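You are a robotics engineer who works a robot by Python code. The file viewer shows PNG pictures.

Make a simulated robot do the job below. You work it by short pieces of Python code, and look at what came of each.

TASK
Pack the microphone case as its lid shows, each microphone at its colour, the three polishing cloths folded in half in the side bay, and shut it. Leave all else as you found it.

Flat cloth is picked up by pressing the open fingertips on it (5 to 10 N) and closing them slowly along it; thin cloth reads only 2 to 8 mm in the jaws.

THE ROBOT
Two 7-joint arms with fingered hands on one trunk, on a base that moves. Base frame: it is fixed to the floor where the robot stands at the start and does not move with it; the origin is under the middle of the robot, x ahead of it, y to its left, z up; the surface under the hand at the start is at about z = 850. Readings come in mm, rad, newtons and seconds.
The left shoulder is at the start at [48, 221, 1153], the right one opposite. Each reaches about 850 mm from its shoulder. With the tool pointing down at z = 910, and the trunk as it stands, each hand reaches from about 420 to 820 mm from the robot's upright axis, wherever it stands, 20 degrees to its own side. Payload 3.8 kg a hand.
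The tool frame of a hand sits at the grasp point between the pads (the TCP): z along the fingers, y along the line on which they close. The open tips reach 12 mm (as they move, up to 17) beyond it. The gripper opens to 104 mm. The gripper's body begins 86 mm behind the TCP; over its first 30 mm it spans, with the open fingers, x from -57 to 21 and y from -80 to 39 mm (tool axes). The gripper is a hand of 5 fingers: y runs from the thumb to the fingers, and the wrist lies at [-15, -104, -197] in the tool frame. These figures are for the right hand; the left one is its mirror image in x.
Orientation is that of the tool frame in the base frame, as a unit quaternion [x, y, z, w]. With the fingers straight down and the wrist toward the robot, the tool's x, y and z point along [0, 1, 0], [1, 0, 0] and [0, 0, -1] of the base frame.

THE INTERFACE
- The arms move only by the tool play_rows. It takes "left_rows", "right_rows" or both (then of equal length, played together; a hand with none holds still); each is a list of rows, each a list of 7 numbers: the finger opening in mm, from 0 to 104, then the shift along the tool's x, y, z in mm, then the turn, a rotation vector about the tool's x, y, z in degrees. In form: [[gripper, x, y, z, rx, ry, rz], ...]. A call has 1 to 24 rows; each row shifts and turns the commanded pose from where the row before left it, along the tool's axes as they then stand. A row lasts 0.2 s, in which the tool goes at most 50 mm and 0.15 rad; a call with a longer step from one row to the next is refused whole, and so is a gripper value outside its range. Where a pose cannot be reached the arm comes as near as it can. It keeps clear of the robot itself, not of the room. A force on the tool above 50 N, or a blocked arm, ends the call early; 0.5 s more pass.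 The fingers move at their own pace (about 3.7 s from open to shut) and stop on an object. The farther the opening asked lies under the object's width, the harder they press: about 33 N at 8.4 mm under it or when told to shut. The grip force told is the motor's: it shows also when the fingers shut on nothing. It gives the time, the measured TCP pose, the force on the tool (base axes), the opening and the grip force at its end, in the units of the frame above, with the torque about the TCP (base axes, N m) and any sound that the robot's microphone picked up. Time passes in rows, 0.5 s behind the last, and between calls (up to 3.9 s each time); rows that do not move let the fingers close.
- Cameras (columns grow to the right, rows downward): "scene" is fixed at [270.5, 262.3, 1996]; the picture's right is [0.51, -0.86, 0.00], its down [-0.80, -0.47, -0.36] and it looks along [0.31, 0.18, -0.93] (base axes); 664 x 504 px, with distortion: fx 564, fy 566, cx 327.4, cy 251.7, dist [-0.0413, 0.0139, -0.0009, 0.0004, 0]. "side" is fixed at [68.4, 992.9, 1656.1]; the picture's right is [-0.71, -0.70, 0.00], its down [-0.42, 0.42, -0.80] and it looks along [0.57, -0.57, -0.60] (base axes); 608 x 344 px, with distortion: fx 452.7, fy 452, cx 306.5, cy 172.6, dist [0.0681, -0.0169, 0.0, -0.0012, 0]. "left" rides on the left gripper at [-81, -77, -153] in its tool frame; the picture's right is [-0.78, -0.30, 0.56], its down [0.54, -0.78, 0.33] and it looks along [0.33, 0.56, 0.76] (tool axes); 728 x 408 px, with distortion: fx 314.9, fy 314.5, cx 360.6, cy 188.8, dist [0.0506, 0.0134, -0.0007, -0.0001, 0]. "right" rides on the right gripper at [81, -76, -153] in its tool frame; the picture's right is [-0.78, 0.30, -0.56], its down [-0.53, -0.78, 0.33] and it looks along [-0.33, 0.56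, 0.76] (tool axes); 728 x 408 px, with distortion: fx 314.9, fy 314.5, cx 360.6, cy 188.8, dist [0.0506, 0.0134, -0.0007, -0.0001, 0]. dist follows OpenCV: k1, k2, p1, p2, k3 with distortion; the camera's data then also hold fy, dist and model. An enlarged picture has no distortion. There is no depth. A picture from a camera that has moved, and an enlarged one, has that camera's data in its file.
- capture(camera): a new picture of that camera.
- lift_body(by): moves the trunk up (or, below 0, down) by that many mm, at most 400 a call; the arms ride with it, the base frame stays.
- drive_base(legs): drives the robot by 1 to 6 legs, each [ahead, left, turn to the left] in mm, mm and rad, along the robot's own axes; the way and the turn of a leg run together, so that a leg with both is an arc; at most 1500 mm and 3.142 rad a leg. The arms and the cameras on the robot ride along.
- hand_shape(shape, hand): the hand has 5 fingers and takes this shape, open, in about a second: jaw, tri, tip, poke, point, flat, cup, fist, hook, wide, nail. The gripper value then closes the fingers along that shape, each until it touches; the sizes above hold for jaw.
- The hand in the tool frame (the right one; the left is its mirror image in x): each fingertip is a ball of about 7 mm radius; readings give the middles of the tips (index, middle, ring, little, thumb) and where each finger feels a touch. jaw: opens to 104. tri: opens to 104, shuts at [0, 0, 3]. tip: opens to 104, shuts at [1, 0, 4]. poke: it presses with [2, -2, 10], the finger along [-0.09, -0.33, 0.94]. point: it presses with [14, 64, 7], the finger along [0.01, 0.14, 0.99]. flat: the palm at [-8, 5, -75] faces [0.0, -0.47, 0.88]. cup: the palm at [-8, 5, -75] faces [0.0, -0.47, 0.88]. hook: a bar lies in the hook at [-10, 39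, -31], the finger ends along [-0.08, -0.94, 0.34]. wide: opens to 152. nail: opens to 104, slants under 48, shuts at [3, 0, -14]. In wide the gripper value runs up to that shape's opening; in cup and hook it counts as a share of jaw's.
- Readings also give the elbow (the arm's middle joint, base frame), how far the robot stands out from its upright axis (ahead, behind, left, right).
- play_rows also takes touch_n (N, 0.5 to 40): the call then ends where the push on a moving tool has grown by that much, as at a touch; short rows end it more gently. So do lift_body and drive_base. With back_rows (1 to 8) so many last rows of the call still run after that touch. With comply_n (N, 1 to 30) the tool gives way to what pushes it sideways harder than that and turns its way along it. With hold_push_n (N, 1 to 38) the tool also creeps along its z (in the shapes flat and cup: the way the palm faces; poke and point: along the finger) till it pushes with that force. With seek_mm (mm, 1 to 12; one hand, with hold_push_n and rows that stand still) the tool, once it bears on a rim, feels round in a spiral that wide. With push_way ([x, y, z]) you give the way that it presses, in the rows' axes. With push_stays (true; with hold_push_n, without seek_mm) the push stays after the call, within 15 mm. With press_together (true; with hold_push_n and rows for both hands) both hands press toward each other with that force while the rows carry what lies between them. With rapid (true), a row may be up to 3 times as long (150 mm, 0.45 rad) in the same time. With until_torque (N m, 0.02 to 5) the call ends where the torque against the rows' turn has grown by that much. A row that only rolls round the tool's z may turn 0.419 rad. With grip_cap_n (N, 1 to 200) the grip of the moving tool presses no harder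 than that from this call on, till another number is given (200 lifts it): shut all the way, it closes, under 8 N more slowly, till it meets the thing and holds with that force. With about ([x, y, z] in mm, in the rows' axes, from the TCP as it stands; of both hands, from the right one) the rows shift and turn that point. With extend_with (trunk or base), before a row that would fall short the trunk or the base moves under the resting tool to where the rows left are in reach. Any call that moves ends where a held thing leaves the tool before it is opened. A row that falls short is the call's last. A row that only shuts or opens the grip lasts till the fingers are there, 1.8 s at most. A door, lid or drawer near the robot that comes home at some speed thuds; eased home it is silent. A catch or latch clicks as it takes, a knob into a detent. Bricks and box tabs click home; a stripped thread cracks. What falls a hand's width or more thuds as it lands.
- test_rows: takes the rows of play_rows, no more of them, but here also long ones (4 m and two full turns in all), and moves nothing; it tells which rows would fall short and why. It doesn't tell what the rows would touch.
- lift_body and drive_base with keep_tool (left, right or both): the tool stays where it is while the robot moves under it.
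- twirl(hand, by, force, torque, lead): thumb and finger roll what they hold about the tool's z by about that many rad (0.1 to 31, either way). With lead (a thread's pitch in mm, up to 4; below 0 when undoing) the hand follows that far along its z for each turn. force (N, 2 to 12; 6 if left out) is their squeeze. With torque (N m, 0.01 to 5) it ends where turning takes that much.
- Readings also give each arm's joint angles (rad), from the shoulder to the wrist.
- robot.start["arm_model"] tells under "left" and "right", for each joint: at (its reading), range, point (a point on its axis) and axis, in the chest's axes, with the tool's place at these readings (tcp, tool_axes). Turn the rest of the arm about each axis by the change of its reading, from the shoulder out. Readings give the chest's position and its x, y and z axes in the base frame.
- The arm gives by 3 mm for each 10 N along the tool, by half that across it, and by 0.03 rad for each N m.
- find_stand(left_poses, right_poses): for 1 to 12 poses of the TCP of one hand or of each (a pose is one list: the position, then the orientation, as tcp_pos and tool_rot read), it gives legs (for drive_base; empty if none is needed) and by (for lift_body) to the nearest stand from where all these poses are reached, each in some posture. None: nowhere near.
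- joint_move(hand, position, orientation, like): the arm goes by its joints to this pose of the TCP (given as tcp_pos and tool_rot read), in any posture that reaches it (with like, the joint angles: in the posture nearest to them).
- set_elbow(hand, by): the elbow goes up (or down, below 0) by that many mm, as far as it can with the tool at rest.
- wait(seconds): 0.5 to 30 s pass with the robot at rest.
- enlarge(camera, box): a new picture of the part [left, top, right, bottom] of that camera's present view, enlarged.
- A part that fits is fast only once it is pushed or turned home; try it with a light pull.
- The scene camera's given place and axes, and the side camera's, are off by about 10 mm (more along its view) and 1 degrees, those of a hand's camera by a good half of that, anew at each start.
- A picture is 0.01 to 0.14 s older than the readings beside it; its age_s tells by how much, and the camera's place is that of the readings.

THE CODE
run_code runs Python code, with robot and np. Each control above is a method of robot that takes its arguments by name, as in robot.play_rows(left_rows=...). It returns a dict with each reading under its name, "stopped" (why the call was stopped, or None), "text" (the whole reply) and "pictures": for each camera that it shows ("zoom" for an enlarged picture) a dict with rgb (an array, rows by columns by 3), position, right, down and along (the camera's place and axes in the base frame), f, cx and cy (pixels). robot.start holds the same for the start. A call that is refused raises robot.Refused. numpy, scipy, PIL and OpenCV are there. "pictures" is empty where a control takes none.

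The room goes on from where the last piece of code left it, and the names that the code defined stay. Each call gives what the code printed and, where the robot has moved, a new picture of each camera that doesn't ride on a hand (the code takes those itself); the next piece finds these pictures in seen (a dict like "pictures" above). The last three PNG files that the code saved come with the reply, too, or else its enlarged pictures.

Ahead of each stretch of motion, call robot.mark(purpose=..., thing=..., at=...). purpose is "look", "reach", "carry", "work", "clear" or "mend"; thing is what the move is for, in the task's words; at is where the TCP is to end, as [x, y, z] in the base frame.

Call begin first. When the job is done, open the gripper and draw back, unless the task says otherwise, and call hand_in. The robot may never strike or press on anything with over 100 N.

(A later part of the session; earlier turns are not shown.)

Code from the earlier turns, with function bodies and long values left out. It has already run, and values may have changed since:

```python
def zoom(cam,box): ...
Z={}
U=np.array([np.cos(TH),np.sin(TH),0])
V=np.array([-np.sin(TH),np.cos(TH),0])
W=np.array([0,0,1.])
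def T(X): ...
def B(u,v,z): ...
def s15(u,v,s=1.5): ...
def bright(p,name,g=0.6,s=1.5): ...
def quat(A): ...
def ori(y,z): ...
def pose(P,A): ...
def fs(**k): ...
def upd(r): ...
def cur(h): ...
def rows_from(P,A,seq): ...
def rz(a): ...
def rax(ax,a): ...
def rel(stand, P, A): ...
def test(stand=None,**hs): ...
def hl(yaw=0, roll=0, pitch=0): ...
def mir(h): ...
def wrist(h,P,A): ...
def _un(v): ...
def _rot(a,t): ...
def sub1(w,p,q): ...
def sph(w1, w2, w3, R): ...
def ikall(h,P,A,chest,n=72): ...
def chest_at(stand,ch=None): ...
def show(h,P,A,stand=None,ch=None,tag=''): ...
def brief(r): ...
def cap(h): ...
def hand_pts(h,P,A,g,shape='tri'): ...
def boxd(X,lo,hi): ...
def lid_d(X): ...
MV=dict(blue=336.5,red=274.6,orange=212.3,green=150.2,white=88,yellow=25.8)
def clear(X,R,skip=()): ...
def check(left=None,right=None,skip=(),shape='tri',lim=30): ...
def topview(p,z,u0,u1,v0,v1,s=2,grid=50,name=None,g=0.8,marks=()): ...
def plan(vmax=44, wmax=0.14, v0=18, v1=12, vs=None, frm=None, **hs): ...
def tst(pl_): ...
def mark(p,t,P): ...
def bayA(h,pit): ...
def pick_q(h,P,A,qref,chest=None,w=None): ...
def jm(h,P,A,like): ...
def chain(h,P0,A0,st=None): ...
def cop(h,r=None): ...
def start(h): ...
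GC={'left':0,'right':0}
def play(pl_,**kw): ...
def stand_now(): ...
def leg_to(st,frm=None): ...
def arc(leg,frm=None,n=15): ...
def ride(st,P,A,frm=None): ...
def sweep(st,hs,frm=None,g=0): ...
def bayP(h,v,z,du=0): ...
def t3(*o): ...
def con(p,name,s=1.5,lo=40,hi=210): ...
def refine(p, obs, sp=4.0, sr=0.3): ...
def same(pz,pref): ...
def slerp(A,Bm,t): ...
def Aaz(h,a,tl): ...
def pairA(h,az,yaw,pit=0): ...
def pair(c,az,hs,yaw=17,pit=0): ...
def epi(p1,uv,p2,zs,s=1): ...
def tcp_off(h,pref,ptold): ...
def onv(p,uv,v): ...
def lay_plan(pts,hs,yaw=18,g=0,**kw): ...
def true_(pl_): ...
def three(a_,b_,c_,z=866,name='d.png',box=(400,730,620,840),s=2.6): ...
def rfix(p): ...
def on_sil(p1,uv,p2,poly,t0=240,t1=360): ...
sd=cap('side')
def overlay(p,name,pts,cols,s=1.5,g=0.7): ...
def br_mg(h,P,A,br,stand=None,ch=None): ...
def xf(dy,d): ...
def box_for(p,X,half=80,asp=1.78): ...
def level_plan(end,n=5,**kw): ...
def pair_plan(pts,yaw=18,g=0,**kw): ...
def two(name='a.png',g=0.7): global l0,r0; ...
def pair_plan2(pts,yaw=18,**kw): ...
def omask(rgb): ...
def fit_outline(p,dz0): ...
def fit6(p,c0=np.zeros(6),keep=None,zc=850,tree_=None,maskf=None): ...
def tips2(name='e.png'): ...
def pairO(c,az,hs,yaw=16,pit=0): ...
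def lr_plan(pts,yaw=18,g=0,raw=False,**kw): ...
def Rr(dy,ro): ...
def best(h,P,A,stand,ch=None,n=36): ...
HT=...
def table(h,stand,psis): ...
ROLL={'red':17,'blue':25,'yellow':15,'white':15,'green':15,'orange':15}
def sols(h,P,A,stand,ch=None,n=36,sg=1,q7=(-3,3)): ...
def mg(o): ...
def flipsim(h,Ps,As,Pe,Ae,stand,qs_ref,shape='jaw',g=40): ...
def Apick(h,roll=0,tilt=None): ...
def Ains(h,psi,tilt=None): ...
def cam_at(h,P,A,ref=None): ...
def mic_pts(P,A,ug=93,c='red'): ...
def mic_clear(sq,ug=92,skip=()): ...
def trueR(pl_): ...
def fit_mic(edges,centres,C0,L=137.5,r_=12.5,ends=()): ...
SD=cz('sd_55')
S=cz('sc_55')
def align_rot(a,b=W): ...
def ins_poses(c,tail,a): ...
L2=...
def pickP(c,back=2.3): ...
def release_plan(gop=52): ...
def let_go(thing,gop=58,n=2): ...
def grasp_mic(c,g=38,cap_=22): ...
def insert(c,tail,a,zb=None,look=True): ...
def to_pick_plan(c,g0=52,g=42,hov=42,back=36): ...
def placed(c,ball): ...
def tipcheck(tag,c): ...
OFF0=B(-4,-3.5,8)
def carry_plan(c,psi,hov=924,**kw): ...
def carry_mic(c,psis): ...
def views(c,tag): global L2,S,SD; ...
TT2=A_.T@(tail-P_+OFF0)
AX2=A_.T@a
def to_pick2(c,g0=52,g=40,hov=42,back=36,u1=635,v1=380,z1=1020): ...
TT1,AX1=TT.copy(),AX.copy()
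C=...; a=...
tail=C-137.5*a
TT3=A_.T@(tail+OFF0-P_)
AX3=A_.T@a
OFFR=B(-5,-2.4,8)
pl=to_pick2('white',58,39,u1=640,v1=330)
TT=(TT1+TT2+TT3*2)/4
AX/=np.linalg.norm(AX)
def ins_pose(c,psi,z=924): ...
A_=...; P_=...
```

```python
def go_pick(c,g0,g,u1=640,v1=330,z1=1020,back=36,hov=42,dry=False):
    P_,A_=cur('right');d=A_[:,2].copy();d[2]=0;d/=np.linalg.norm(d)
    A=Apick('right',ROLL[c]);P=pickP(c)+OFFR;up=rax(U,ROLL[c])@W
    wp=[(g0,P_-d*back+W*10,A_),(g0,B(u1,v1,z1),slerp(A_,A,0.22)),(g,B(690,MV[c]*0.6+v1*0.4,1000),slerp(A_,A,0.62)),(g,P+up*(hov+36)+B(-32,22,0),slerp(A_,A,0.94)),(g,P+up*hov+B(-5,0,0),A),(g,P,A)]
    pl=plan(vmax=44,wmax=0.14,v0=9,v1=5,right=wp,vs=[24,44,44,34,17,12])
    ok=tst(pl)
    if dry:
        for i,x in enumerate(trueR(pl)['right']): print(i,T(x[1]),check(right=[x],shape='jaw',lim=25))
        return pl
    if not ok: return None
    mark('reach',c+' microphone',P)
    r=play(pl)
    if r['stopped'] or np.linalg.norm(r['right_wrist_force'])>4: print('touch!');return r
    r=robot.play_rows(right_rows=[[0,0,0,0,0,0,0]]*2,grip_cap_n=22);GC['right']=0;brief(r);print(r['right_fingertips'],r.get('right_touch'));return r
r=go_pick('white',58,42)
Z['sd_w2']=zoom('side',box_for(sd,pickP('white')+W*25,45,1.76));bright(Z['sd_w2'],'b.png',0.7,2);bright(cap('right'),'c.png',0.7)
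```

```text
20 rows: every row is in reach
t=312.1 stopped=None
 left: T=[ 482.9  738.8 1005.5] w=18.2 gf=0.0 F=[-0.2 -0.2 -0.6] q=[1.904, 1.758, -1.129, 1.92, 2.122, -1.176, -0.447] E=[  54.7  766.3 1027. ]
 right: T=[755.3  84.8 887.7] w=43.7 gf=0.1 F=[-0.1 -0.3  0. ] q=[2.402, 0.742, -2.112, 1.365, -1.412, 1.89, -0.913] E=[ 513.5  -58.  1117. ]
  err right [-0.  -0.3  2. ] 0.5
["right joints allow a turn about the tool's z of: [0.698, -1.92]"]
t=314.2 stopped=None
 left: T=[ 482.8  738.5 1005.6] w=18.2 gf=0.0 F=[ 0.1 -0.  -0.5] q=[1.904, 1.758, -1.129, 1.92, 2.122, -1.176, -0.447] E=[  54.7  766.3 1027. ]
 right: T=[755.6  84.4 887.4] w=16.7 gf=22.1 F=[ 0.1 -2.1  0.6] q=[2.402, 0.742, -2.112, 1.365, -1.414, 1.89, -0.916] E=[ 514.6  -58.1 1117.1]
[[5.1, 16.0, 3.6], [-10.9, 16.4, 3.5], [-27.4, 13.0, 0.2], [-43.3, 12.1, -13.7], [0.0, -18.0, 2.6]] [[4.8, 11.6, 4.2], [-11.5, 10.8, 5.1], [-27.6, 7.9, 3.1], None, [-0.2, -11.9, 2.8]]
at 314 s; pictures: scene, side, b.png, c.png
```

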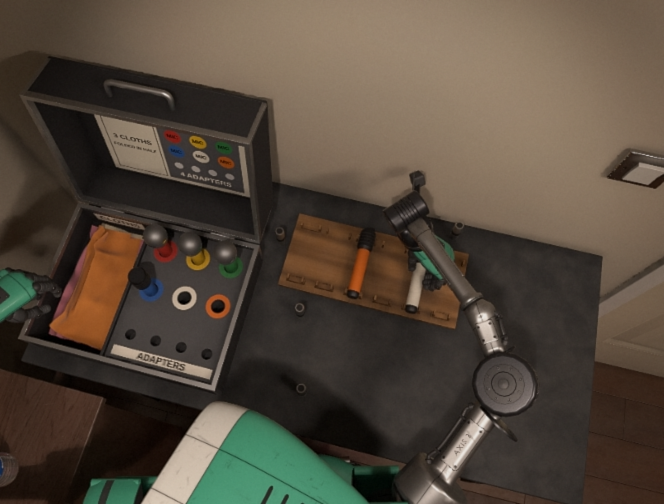

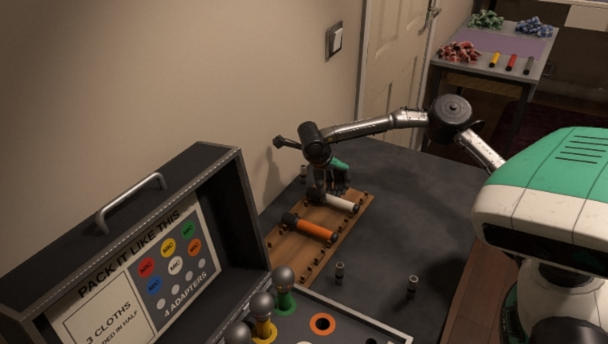

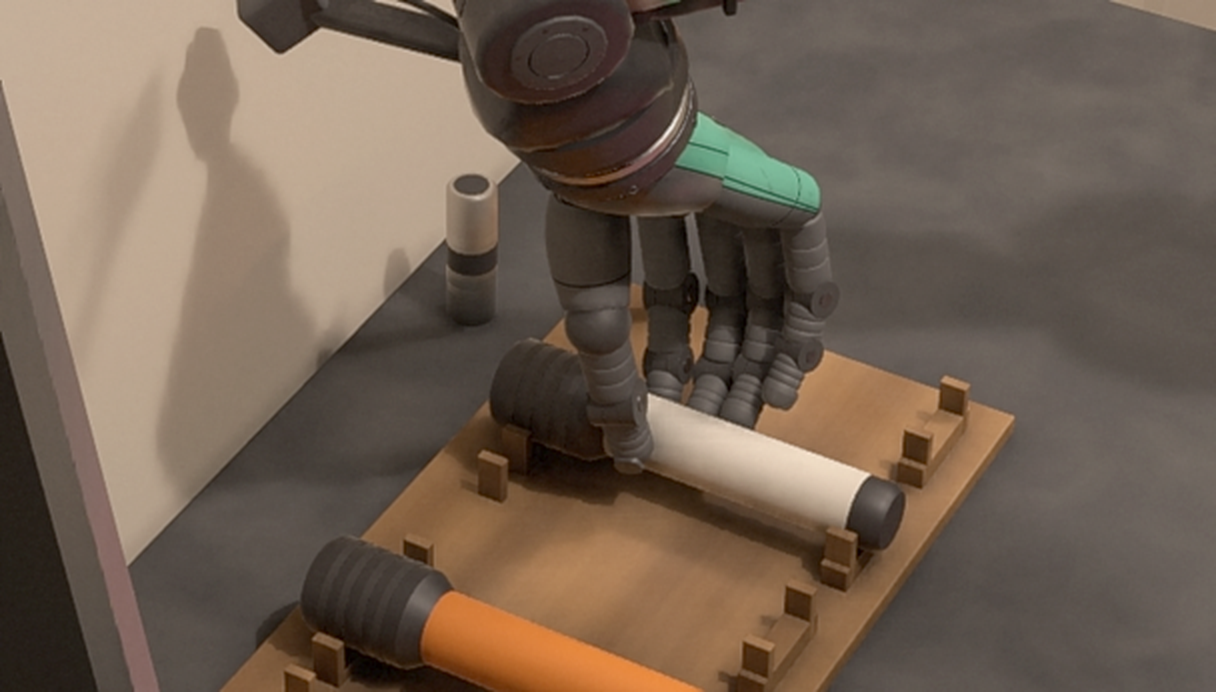

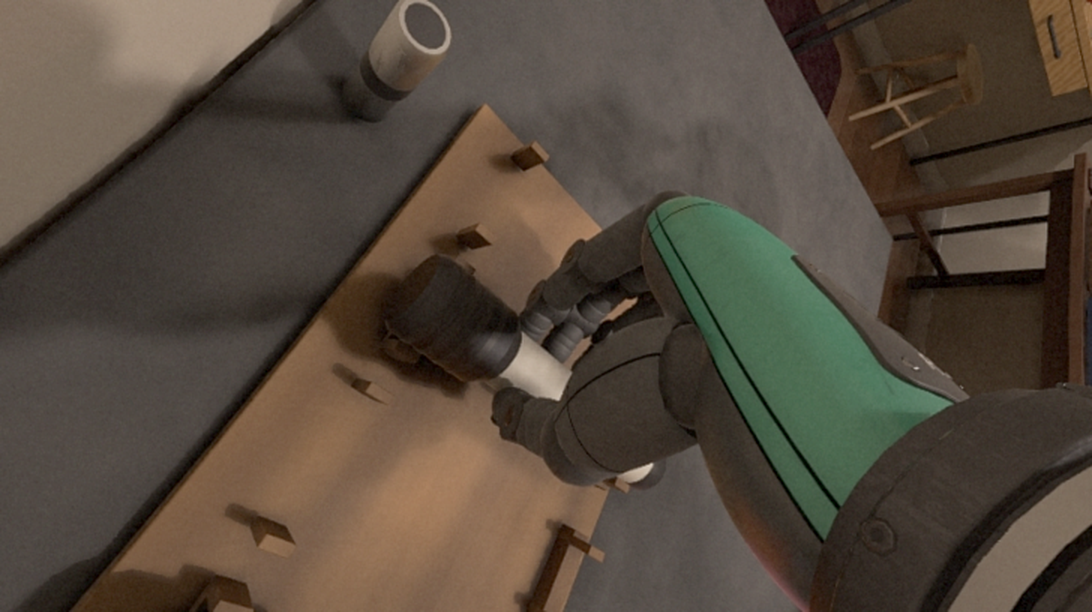

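```python
r=carry_mic('white',(64,68,60))
if r is not None: views('white','w3')
```

```text
psi 64 22 rows: every row is in reach
{'r:wall': (8, 0), 'r:tray': (24, 0)} {'table': (21, 0), 'tray': (16, 0), 'rimR': (17, 16), 'foam': (9, 20)}
t=319.0 stopped=None
 left: T=[ 482.8  738.8 1005.7] w=18.2 gf=0.0 F=[ 0.1 -0.  -0.7] q=[1.904, 1.758, -1.129, 1.918, 2.122, -1.176, -0.447] E=[  54.7  766.3 1027. ]
 right: T=[ 571.6  529.  1026.6] w=16.3 gf=21.5 F=[-0.8 -0.2 -2.5] q=[2.484, 0.115, -1.845, 2.103, -2.548, 1.541, 0.276] E=[ 506.3  118.4 1174.2]
  err right [2.2 0.9 1.4] 0.3
["right joints allow a turn about the tool's z of: [4.712, -0.698]"]
[[5.1, 16.0, 3.6], [-12.1, 14.6, 3.7], [-27.8, 11.3, -0.6], [-43.3, 12.1, -13.7], [-1.4, -17.2, 1.6]] [[5.0, 11.7, 4.9], [-10.8, 10.6, 5.3], [-26.8, 7.2, 2.7], None, [-1.2, -13.0, 3.6]]
at 319 s; pictures: scene, side, a.png, b.png, c.png
```

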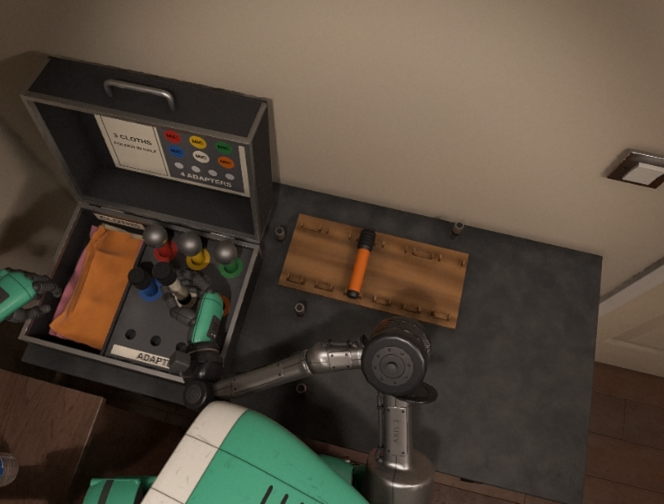

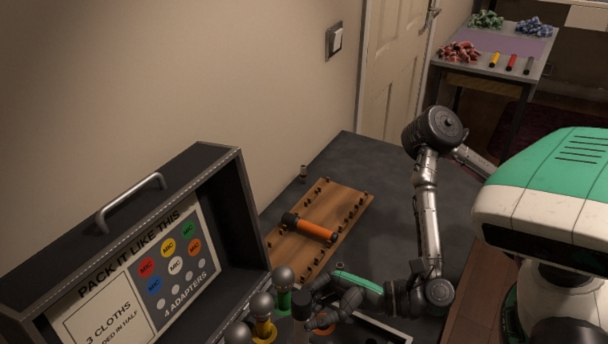

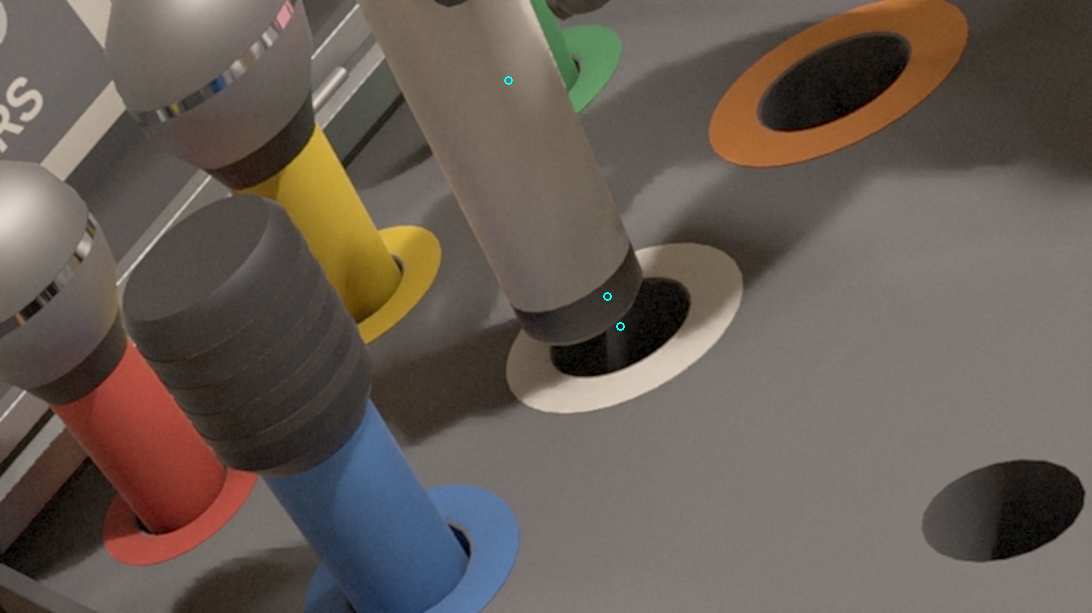

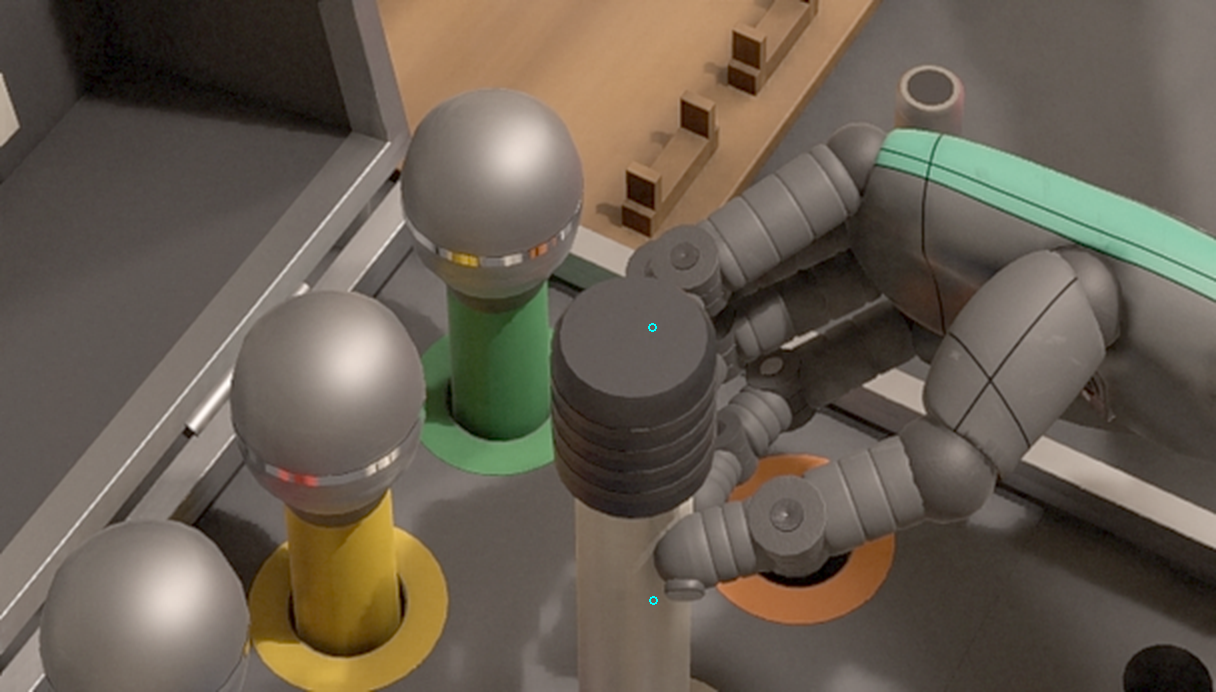

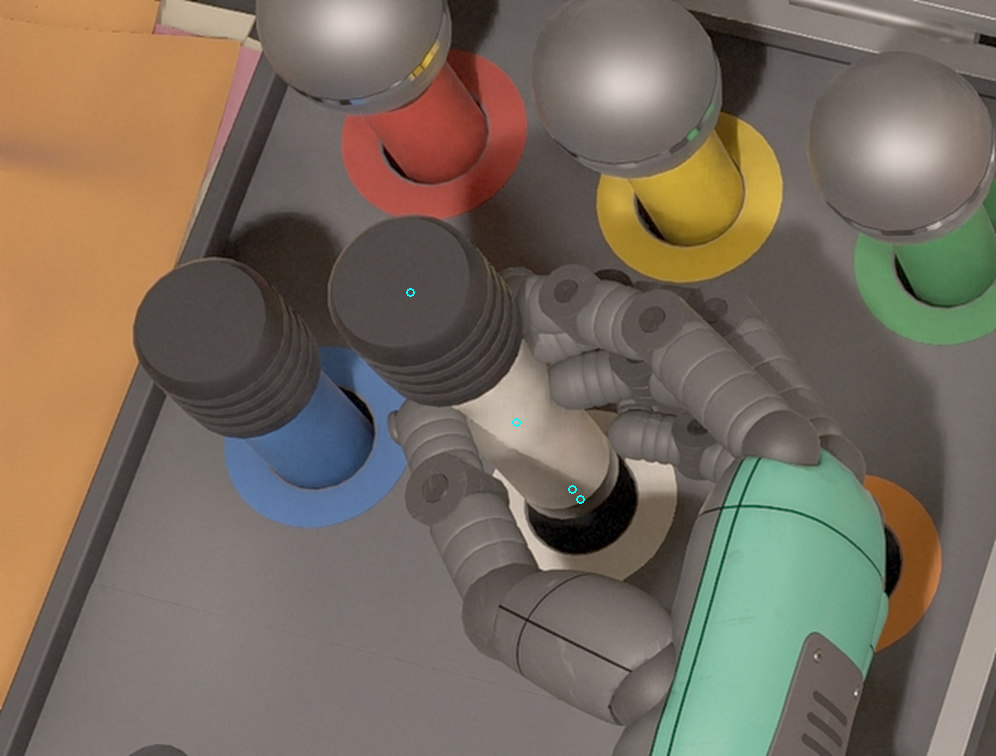

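```python
C,a=fit_mic([(L2,s15(362,10)),(L2,s15(505,290)),(L2,s15(537,15)),(L2,s15(625,232)),(SD,s15(577,560,2)),(SD,s15(579,680,2)),(SD,s15(690,620,2)),(SD,s15(690,680,2)),(S,s15(600,432))],[(SD,s15(635,336,2)),(S,s15(406,282))],B(*HT['white'],1074),L=150)
tail=C-150*a;print(T(tail)[:2]-HT['white'])
P_,A_=cur('right');TT4=A_.T@(tail+OFF0-P_);AX4=A_.T@a;print(TT4,AX4*100)
overlay(L2,'a.png',[tail+12.5*(U*np.cos(t)+V*np.sin(t))*0.9 for t in np.arange(12)*np.pi/6]+[tail],['cyan']*13,g=0.6)
```

```text
head [ 575.7  537.7 1072.4] tail [576.9 538.  922.4] tilt [-0.5 -0.1] res [ 0.2 -0.2  0.  -0.4 -0.  -0.2 -0.1  0.2  0.1 -0.  -0.   0.  -0.1  0.   0. ]
[3.9 2.8]
[-93.   -6.   24.7] [ 97.7   4.2 -20.7]
at 319 s; pictures: a.png
```

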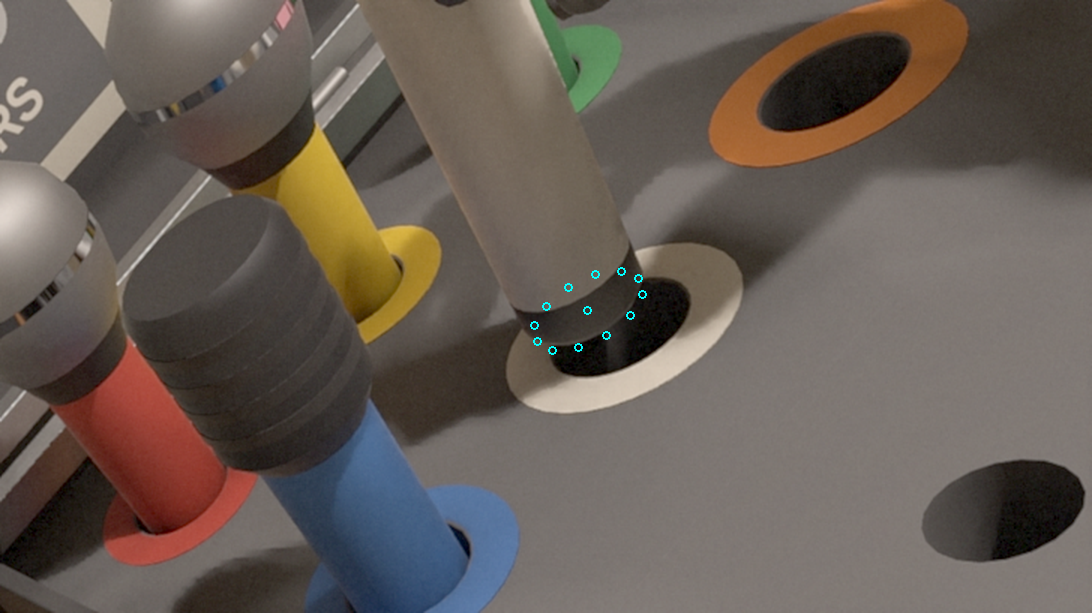

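```python
OFFR=OFF0
r=insert('white',tail,a)
```

```text
tail z 874 {'r:foam': (9, 0), 'r:rimR': (6, 0), 'r:rimN': (8, 0)} [568.6 526.5 978.3]
10 rows: every row is in reach
t=321.5 stopped=None
 left: T=[ 483.1  739.  1005.3] w=18.2 gf=0.3 F=[ 0.3 -0.1 -0.8] q=[1.904, 1.758, -1.129, 1.92, 2.122, -1.176, -0.447] E=[  54.7  765.9 1026. ]
 right: T=[569.4 526.9 978.1] w=16.3 gf=21.5 F=[-0.4  0.  -2.7] q=[2.412, 0.068, -1.929, 2.121, -2.632, 1.583, 0.361] E=[ 515.3  134.9 1154. ]
  err right [ 0.7  0.4 -0.2] 0.2
["right joints allow a turn about the tool's z of: [4.712, -0.698]"]
at 322 s; pictures: scene, side, a.png
```

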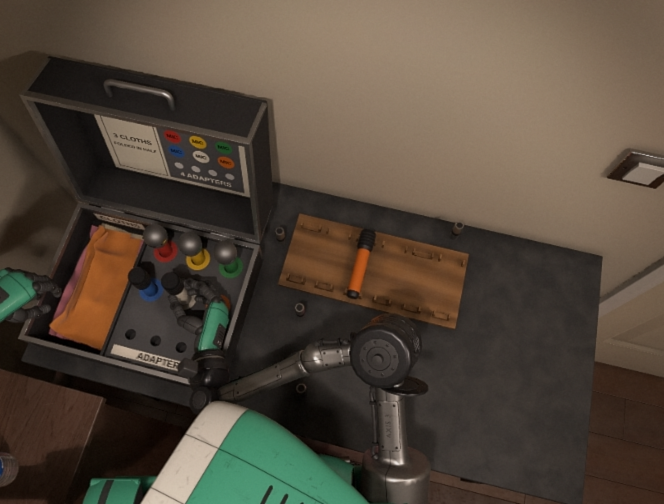

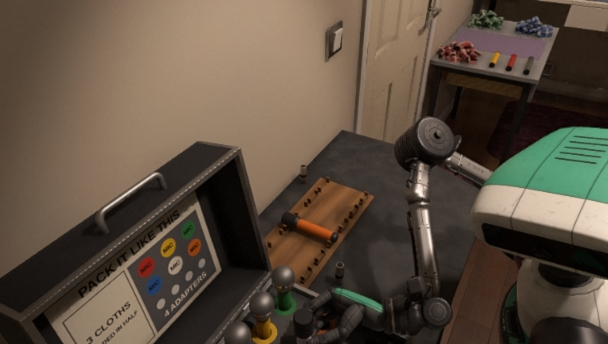

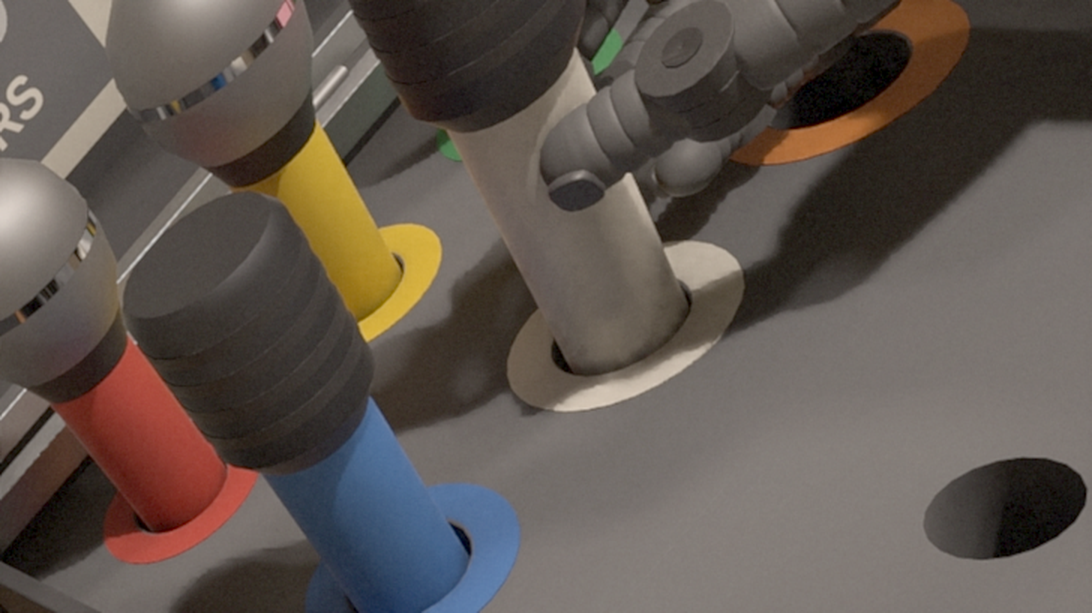

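```python
placed('white',False)
r=let_go('white microphone',52)
OFFR=B(-4.4,-3.1,8)
def go_pick(c,g0,g,u1=640,v1=330,z1=1020,back=36,hov=42,dry=False,mid=None):
    P_,A_=cur('right');d=A_[:,2].copy();d[2]=0;d/=np.linalg.norm(d)
    A=Apick('right',ROLL[c]);P=pickP(c)+OFFR;up=rax(U,ROLL[c])@W
    wp=[(g0,P_-d*back+W*10,A_),(g0,B(u1,v1,z1),slerp(A_,A,0.18)),(g,mid if mid is not None else B(690,MV[c]*0.6+v1*0.4,1000),slerp(A_,A,0.62)),(g,P+up*(hov+36)+B(-32,12,0),slerp(A_,A,0.94)),(g,P+up*hov+B(-5,0,0),A),(g,P,A)]
    pl=plan(vmax=44,wmax=0.14,v0=9,v1=5,right=wp,vs=[24,44,44,34,17,12])
    ok=tst(pl)
    if dry:
        for i,x in enumerate(trueR(pl)['right']): print(i,T(x[1]),T(wrist('right',x[1],x[2])),check(right=[x],shape='jaw',lim=25))
        return pl
    if not ok: return None
    mark('reach',c+' microphone',P)
    r=play(pl)
    if r['stopped'] or np.linalg.norm(r['right_wrist_force'])>4: print('touch!');return r
    r=robot.play_rows(right_rows=[[0,0,0,0,0,0,0]]*2,grip_cap_n=22);GC['right']=0;brief(r);print(r['right_fingertips'],r.get('right_touch'));return r
pl=go_pick('orange',52,42,u1=615,v1=385,mid=B(690,270,1000),dry=True)
```

```text
t=323.1 stopped=None
 left: T=[ 482.8  738.9 1005.4] w=18.2 gf=0.1 F=[ 0.   0.  -0.9] q=[1.904, 1.758, -1.129, 1.92, 2.122, -1.176, -0.447] E=[  54.8  766.  1027. ]
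 right: T=[568.3 526.8 977.9] w=52.1 gf=0.1 F=[-0.5 -0.2 -0.4] q=[2.412, 0.068, -1.929, 2.121, -2.634, 1.585, 0.363] E=[ 515.3  134.9 1154. ]
[]
21 rows: every row is in reach
0 [564.3 516.6 974. ] [383.2 387.1 995.8] {'r:foam': (13, 0), 'r:rimR': (9, 0), 'r:rimN': (13, 0), 'r:M_white': (16, 0), 'r:H_white': (11, 0)}
1 [555.6 493.2 981.4] [ 374.5  363.8 1003.4] {'r:foam': (21, 0), 'r:rimR': (13, 0)}
2 [560.6 468.4 990.2] [ 378.3  342.1 1019.1] {'r:rimR': (18, 0)}
3 [576.2 442.8 999.3] [ 392.2  322.8 1041.8] {}
4 [ 598.1  415.6 1007.6] [ 413.4  305.2 1068.9] {}
5 [ 621.6  384.6 1012. ] [ 438.9  287.9 1097.6] {}
6 [ 639.2  357.2 1010.6] [ 462.4  276.6 1121.5] {}
7 [ 654.1  335.  1007.7] [ 487.1  271.1 1142.1] {}
8 [ 667.3  315.7 1003.8] [ 513.6  269.  1159.5] {}
9 [679.2 297.8 999.2] [ 542.1  268.6 1173.6] {}
10 [690.2 280.3 994.1] [ 572.8  268.2 1184.2] {}
11 [699.4 262.2 988.8] [ 604.1  266.5 1191.2] {}
12 [704.8 244.2 983. ] [ 632.5  263.4 1193.9] {}
13 [709.6 228.1 975.8] [ 660.6  260.4 1191.7] {}
14 [716.6 215.1 966.4] [ 690.6  258.9 1184.2] {}
15 [729.4 207.3 953. ] [ 725.5  260.8 1170.2] {}
16 [747.6 203.6 934. ] [ 759.1  263.  1149.4] {'r:wall': (22, 0)}
17 [755.7 203.3 916.6] [ 771.7  264.4 1131.3] {'r:wall': (11, 0), 'r:m_orange': (21, 0), 'r:mh_orange': (20, 0)}
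18 [757.8 205.8 901.4] [ 773.9  266.9 1116. ] {'r:wall': (9, 0), 'r:m_orange': (11, 0), 'r:mh_orange': (14, 0)}
19 [759.4 209.  888. ] [ 775.5  270.1 1102.7] {'r:wall': (7, 0), 'r:table': (21, 0), 'r:m_orange': (5, 0), 'r:mh_orange': (10, 0), 'r:tray': (16, 0)}
20 [760.4 211.8 877.7] [ 776.4  272.9 1092.3] {'r:wall': (6, 0), 'r:table': (11, 0), 'r:m_orange': (7, 0), 'r:mh_orange': (8, 0), 'r:tray': (6, 0)}
at 323 s; pictures: scene, side
```

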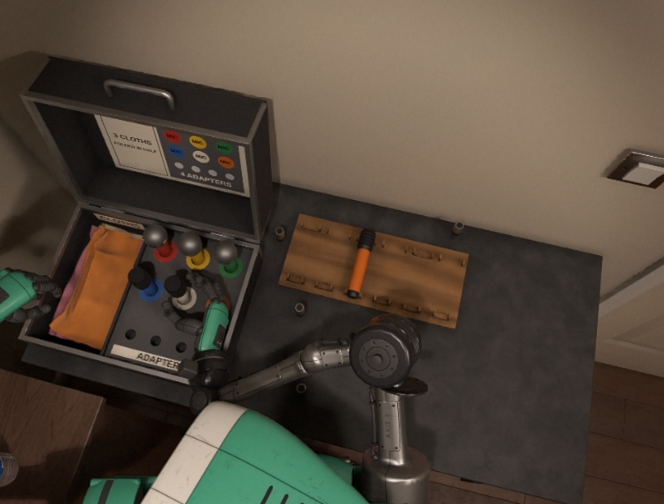

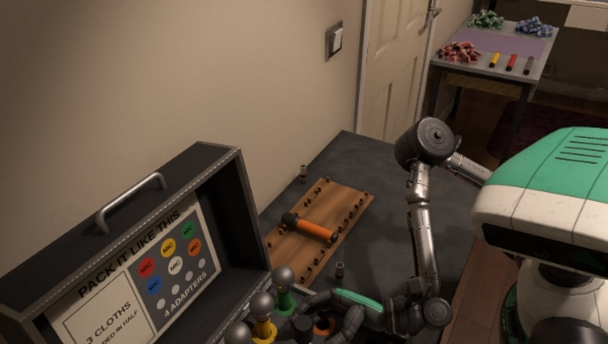

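```python
import io,contextlib
buf=io.StringIO()
with contextlib.redirect_stdout(buf): pl=go_pick('orange',52,42,u1=634,v1=378,z1=1015,mid=B(696,272,998),dry=True)
print('\n'.join(buf.getvalue().split('\n')[:11]))
k=check(right=trueR(pl)['right'][1:12],shape='jaw',lim=25);print(k)
if 'every row' in buf.getvalue() and min([v[0] for v in k.values()]+[99])>=9:
    r=go_pick('orange',52,42,u1=634,v1=378,z1=1015,mid=B(696,272,998))
    Z['sd_o2']=zoom('side',box_for(sd,pickP('orange')+W*25,45,1.76));bright(Z['sd_o2'],'b.png',0.7,2);bright(cap('right'),'c.png',0.7)
```

```text
22 rows: every row is in reach
0 [564.6 517.1 974. ] [383.5 387.6 995.8] {'r:foam': (13, 0), 'r:rimR': (9, 0), 'r:rimN': (13, 0), 'r:M_white': (16, 0), 'r:H_white': (11, 0)}
1 [555.8 494.3 980.9] [ 374.7  364.8 1002.8] {'r:foam': (20, 0), 'r:rimR': (13, 0)}
2 [561.3 470.4 988.1] [ 379.2  343.3 1015.4] {'r:rimR': (16, 0)}
3 [577.8 446.6 994.9] [ 394.3  324.5 1032.8] {'r:rimR': (23, 0)}
4 [ 600.2  422.6 1000.9] [ 415.6  307.5 1053.1] {}
5 [ 626.2  396.2 1005.9] [ 441.9  291.1 1076.7] {}
6 [ 647.4  366.7 1006.7] [ 466.6  276.1 1102.3] {}
7 [ 661.5  344.2 1005. ] [ 487.8  269.5 1124.6] {}
8 [ 672.7  325.8 1002.3] [ 509.8  267.7 1144.1] {}
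9 [682.3 309.5 998.9] [ 533.4  268.3 1160.7] {}
{'r:foam': (20, 0), 'r:rimR': (13, 0)}
22 rows: every row is in reach
t=329.0 stopped=None
 left: T=[ 483.   738.8 1005.5] w=18.2 gf=0.1 F=[ 0.1  0.2 -0.7] q=[1.904, 1.758, -1.129, 1.92, 2.122, -1.176, -0.447] E=[  54.8  766.  1027. ]
 right: T=[756.5 208.3 884.9] w=42.9 gf=0.1 F=[-0.1 -0.4 -0.3] q=[2.349, 0.398, -2.129, 1.152, -1.223, 1.857, -0.803] E=[ 537.3   40.2 1127.1]
  err right [ 0.5 -0.4 -0.8] 0.1
["right joints allow a turn about the tool's z of: [0.524, -2.269]"]
t=330.8 stopped=None
 left: T=[ 482.7  738.5 1005.7] w=18.2 gf=0.0 F=[ 0.1 -0.  -0.8] q=[1.904, 1.758, -1.129, 1.92, 2.122, -1.176, -0.447] E=[  54.8  766.  1027. ]
 right: T=[756.3 207.2 885.7] w=16.3 gf=22.3 F=[-0.  -2.3  0.7] q=[2.353, 0.4, -2.129, 1.154, -1.223, 1.857, -0.805] E=[ 536.9   39.4 1126.7]
[[7.0, 14.4, 3.2], [-11.1, 14.9, 3.0], [-26.9, 13.8, 1.2], [-43.3, 10.4, -11.6], [1.8, -19.6, 3.1]] [[6.9, 9.5, 4.5], [-9.7, 9.7, 3.9], [-27.6, 8.5, 3.0], None, [0.9, -15.5, 3.9]]
at 331 s; pictures: scene, side, b.png, c.png
```

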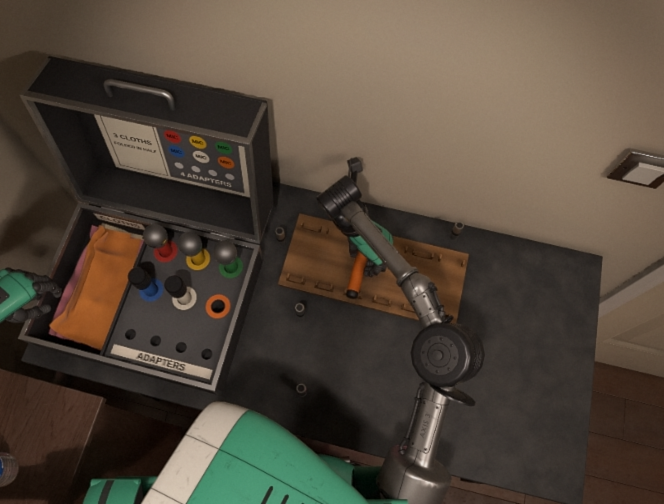

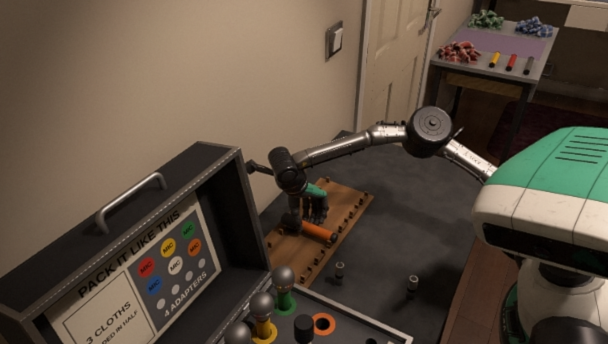

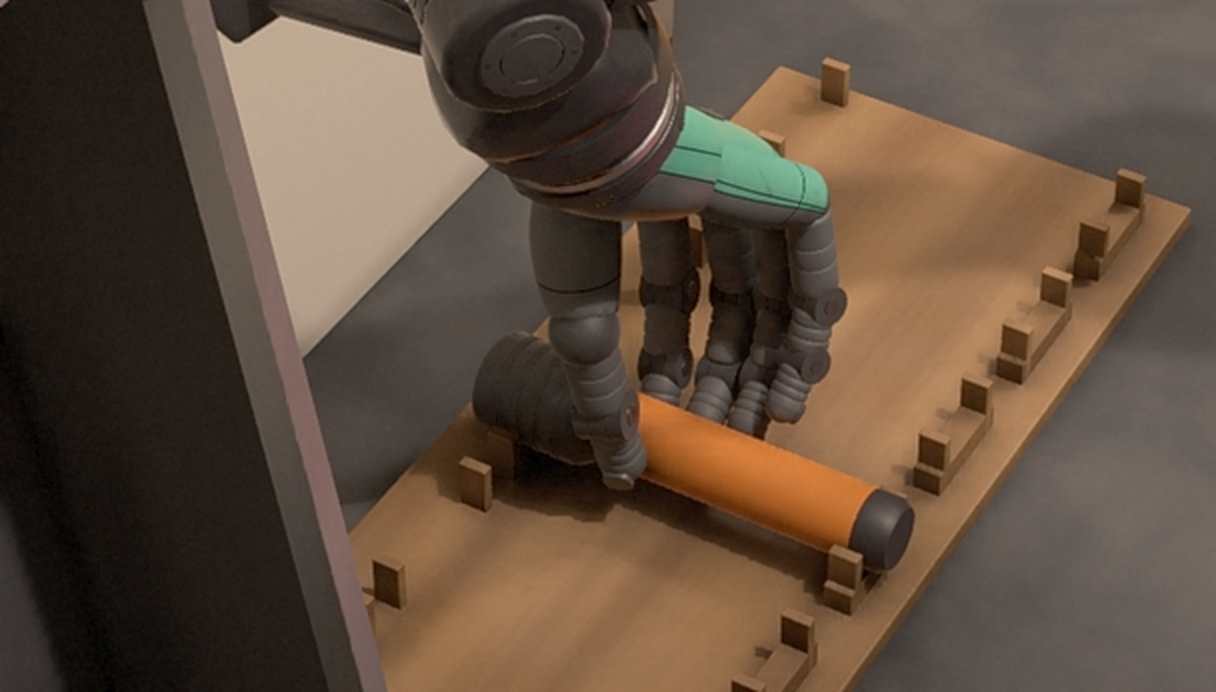

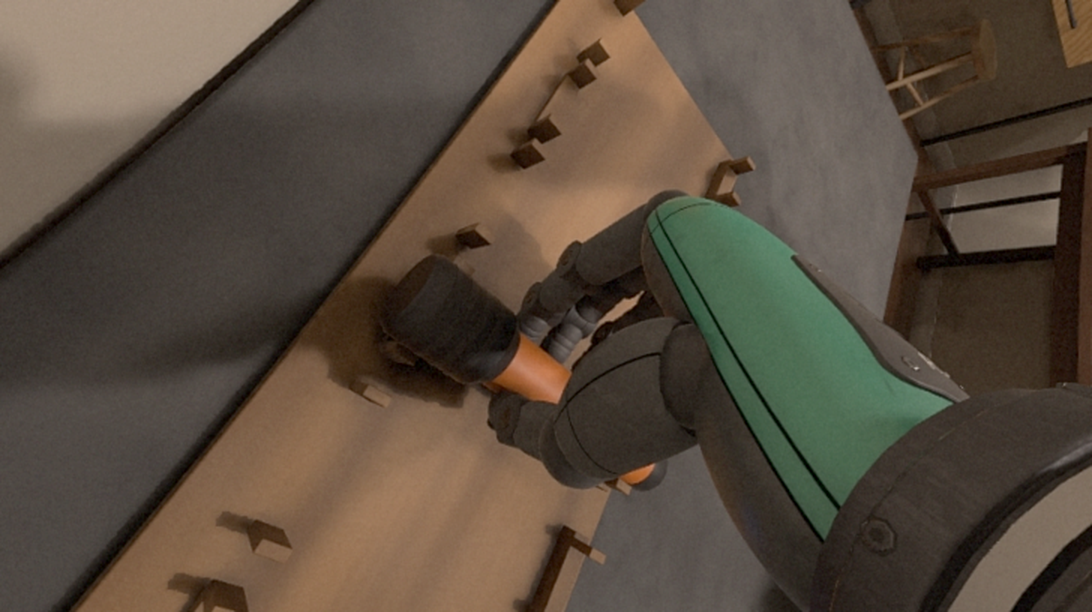

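```python
TT=(TT1+TT2+TT3+2*TT4)/5;AX=(AX1+AX2+AX3+2*AX4);AX/=np.linalg.norm(AX)
def carry_plan(c,psi,hov=924,**kw):
    P_,A_=cur('right');Ai=Ains('right',psi);Ai=align_rot(Ai@AX)@Ai;up=rax(U,ROLL[c])@W;hu,hv=HT[c];pv=MV[c]
    Pe=B(hu,hv,hov)-Ai@TT+OFF0;pe=T(Pe)
    wp=[(0,P_+up*32+B(-6,0,0),A_),(0,B(718,pv+35,985),slerp(A_,Ai,0.25)),(0,B(655,0.4*pv+0.6*pe[1]-6,1040),slerp(A_,Ai,0.78)),(0,Pe+B(14,-36,16),Ai),(0,Pe,Ai)]
    return plan(vmax=38,wmax=0.13,v0=7,v1=7,right=wp,vs=[20,38,38,28,15])
r=carry_mic('orange',(58,54,62))
if r is not None: views('orange','o3')
```

```text
psi 58 21 rows: every row is in reach
{'r:wall': (8, 0), 'r:tray': (22, 0)} {'table': (19, 0), 'tray': (14, 0), 'rimR': (11, 18), 'foam': (11, 19)}
t=335.2 stopped=None
 left: T=[ 483.   739.  1005.5] w=18.2 gf=0.0 F=[ 0.2 -0.1 -0.6] q=[1.906, 1.758, -1.126, 1.918, 2.122, -1.18, -0.445] E=[  55.6  765.7 1025.1]
 right: T=[ 568.9  458.3 1026.5] w=14.8 gf=22.1 F=[-0.5 -0.4 -2.7] q=[2.571, 0.246, -1.869, 2.311, -2.468, 1.655, 0.354] E=[ 500.    77.8 1190.9]
  err right [-0.1  1.7 -0.1] 0.3
["right joints allow a turn about the tool's z of: [4.712, -0.698]"]
[[6.5, 15.2, 5.1], [-11.2, 13.8, 4.3], [-28.0, 10.3, -0.2], [-43.3, 10.4, -11.6], [1.0, -19.9, 2.7]] [[5.9, 11.0, 4.0], [-10.0, 8.4, 3.2], [-27.8, 5.8, 3.3], None, [1.2, -13.3, 3.3]]
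at 335 s; pictures: scene, side, a.png, b.png, c.png
```

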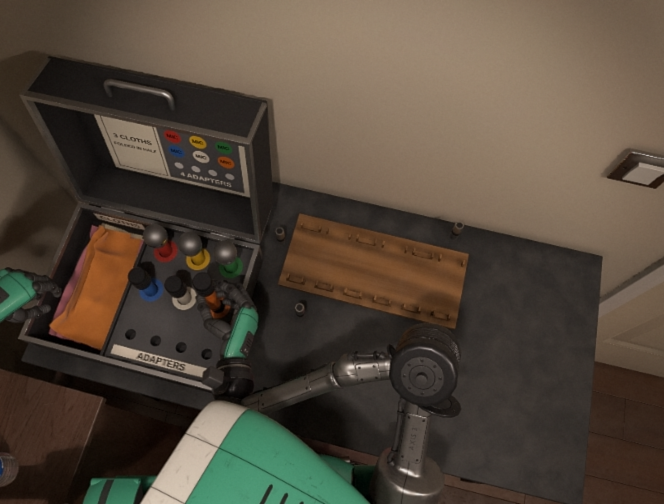

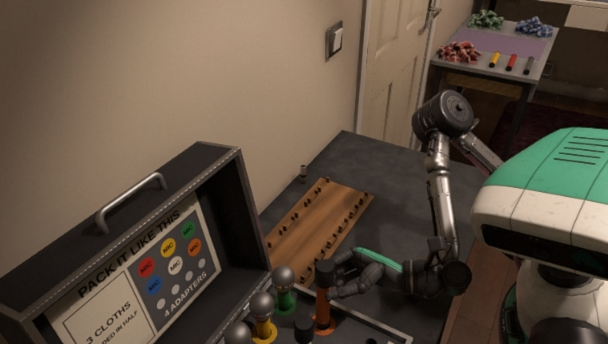

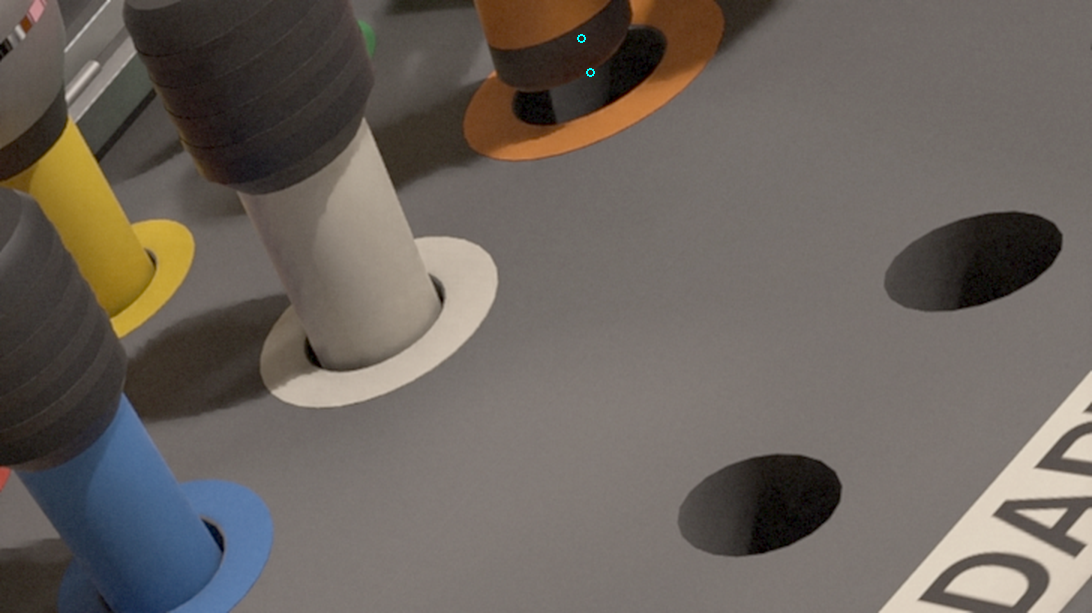

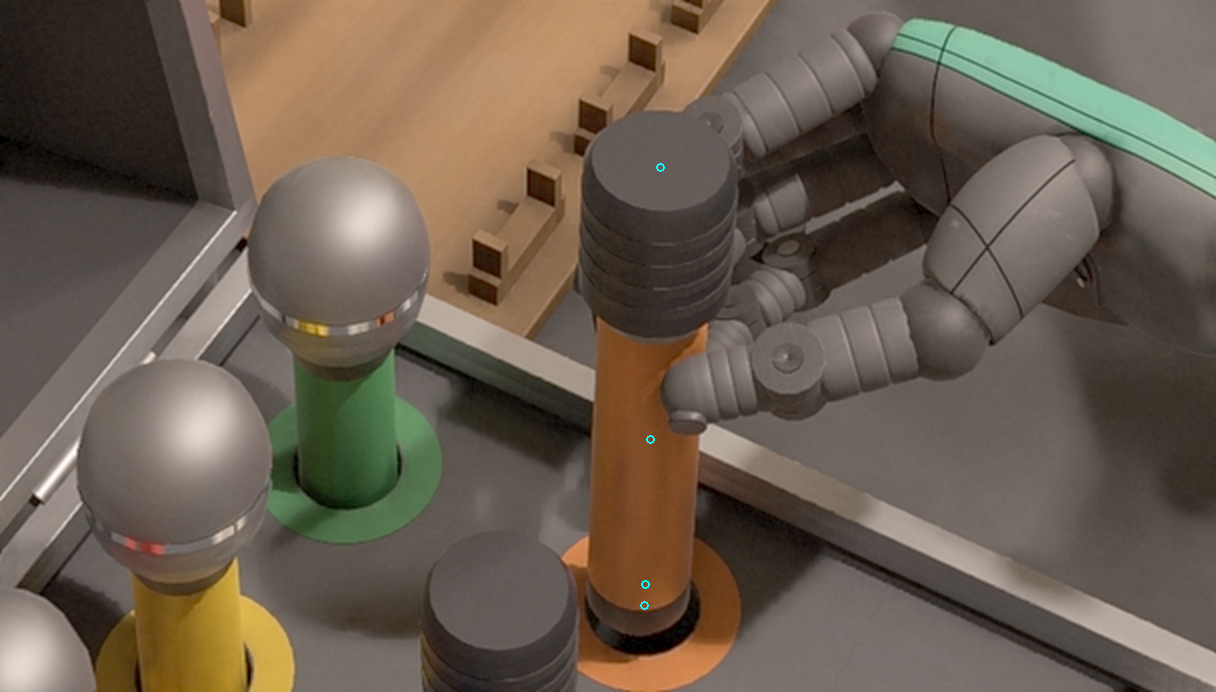

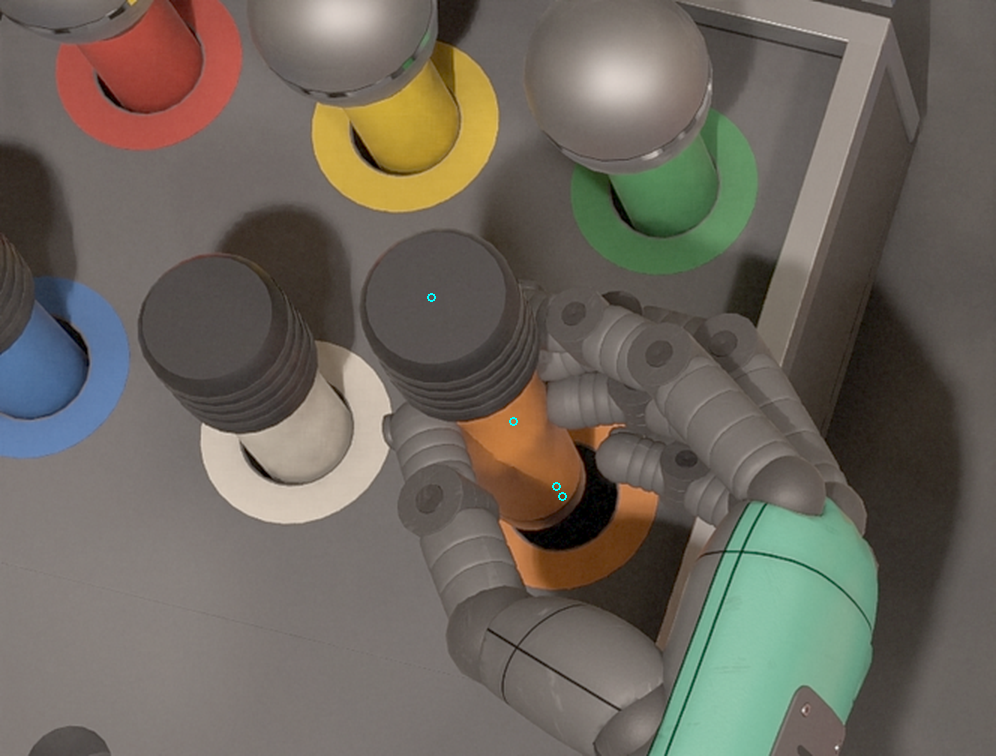

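```python
C,a=fit_mic([(L2,s15(475,5)),(L2,s15(487,42)),(SD,s15(597,330,2)),(SD,s15(588,570,2)),(SD,s15(699,450,2)),(SD,s15(692,575,2)),(S,s15(572,432))],[(SD,s15(660.5,161,2)),(S,s15(436.5,297))],B(*HT['orange'],1074),L=150)
tail=C-150*a;print(T(tail)[:2]-HT['orange'])
ring=[tail+11*(U*np.cos(t)+V*np.sin(t)) for t in np.arange(12)*np.pi/6]+[tail]
overlay(L2,'a.png',ring,['cyan']*13,g=0.6);overlay(S,'b.png',ring,['cyan']*13,g=0.6)
```

```text
head [ 573.6  463.1 1074.6] tail [573.1 468.7 924.7] tilt [ 0.2 -2.2] res [ 0.4  0.3  0.  -0.2  0.1  0.4  0.3  0.  -0.2  0.1 -0.1  0.2  0.1]
[-0.2  4.4]
at 335 s; pictures: a.png, b.png
```

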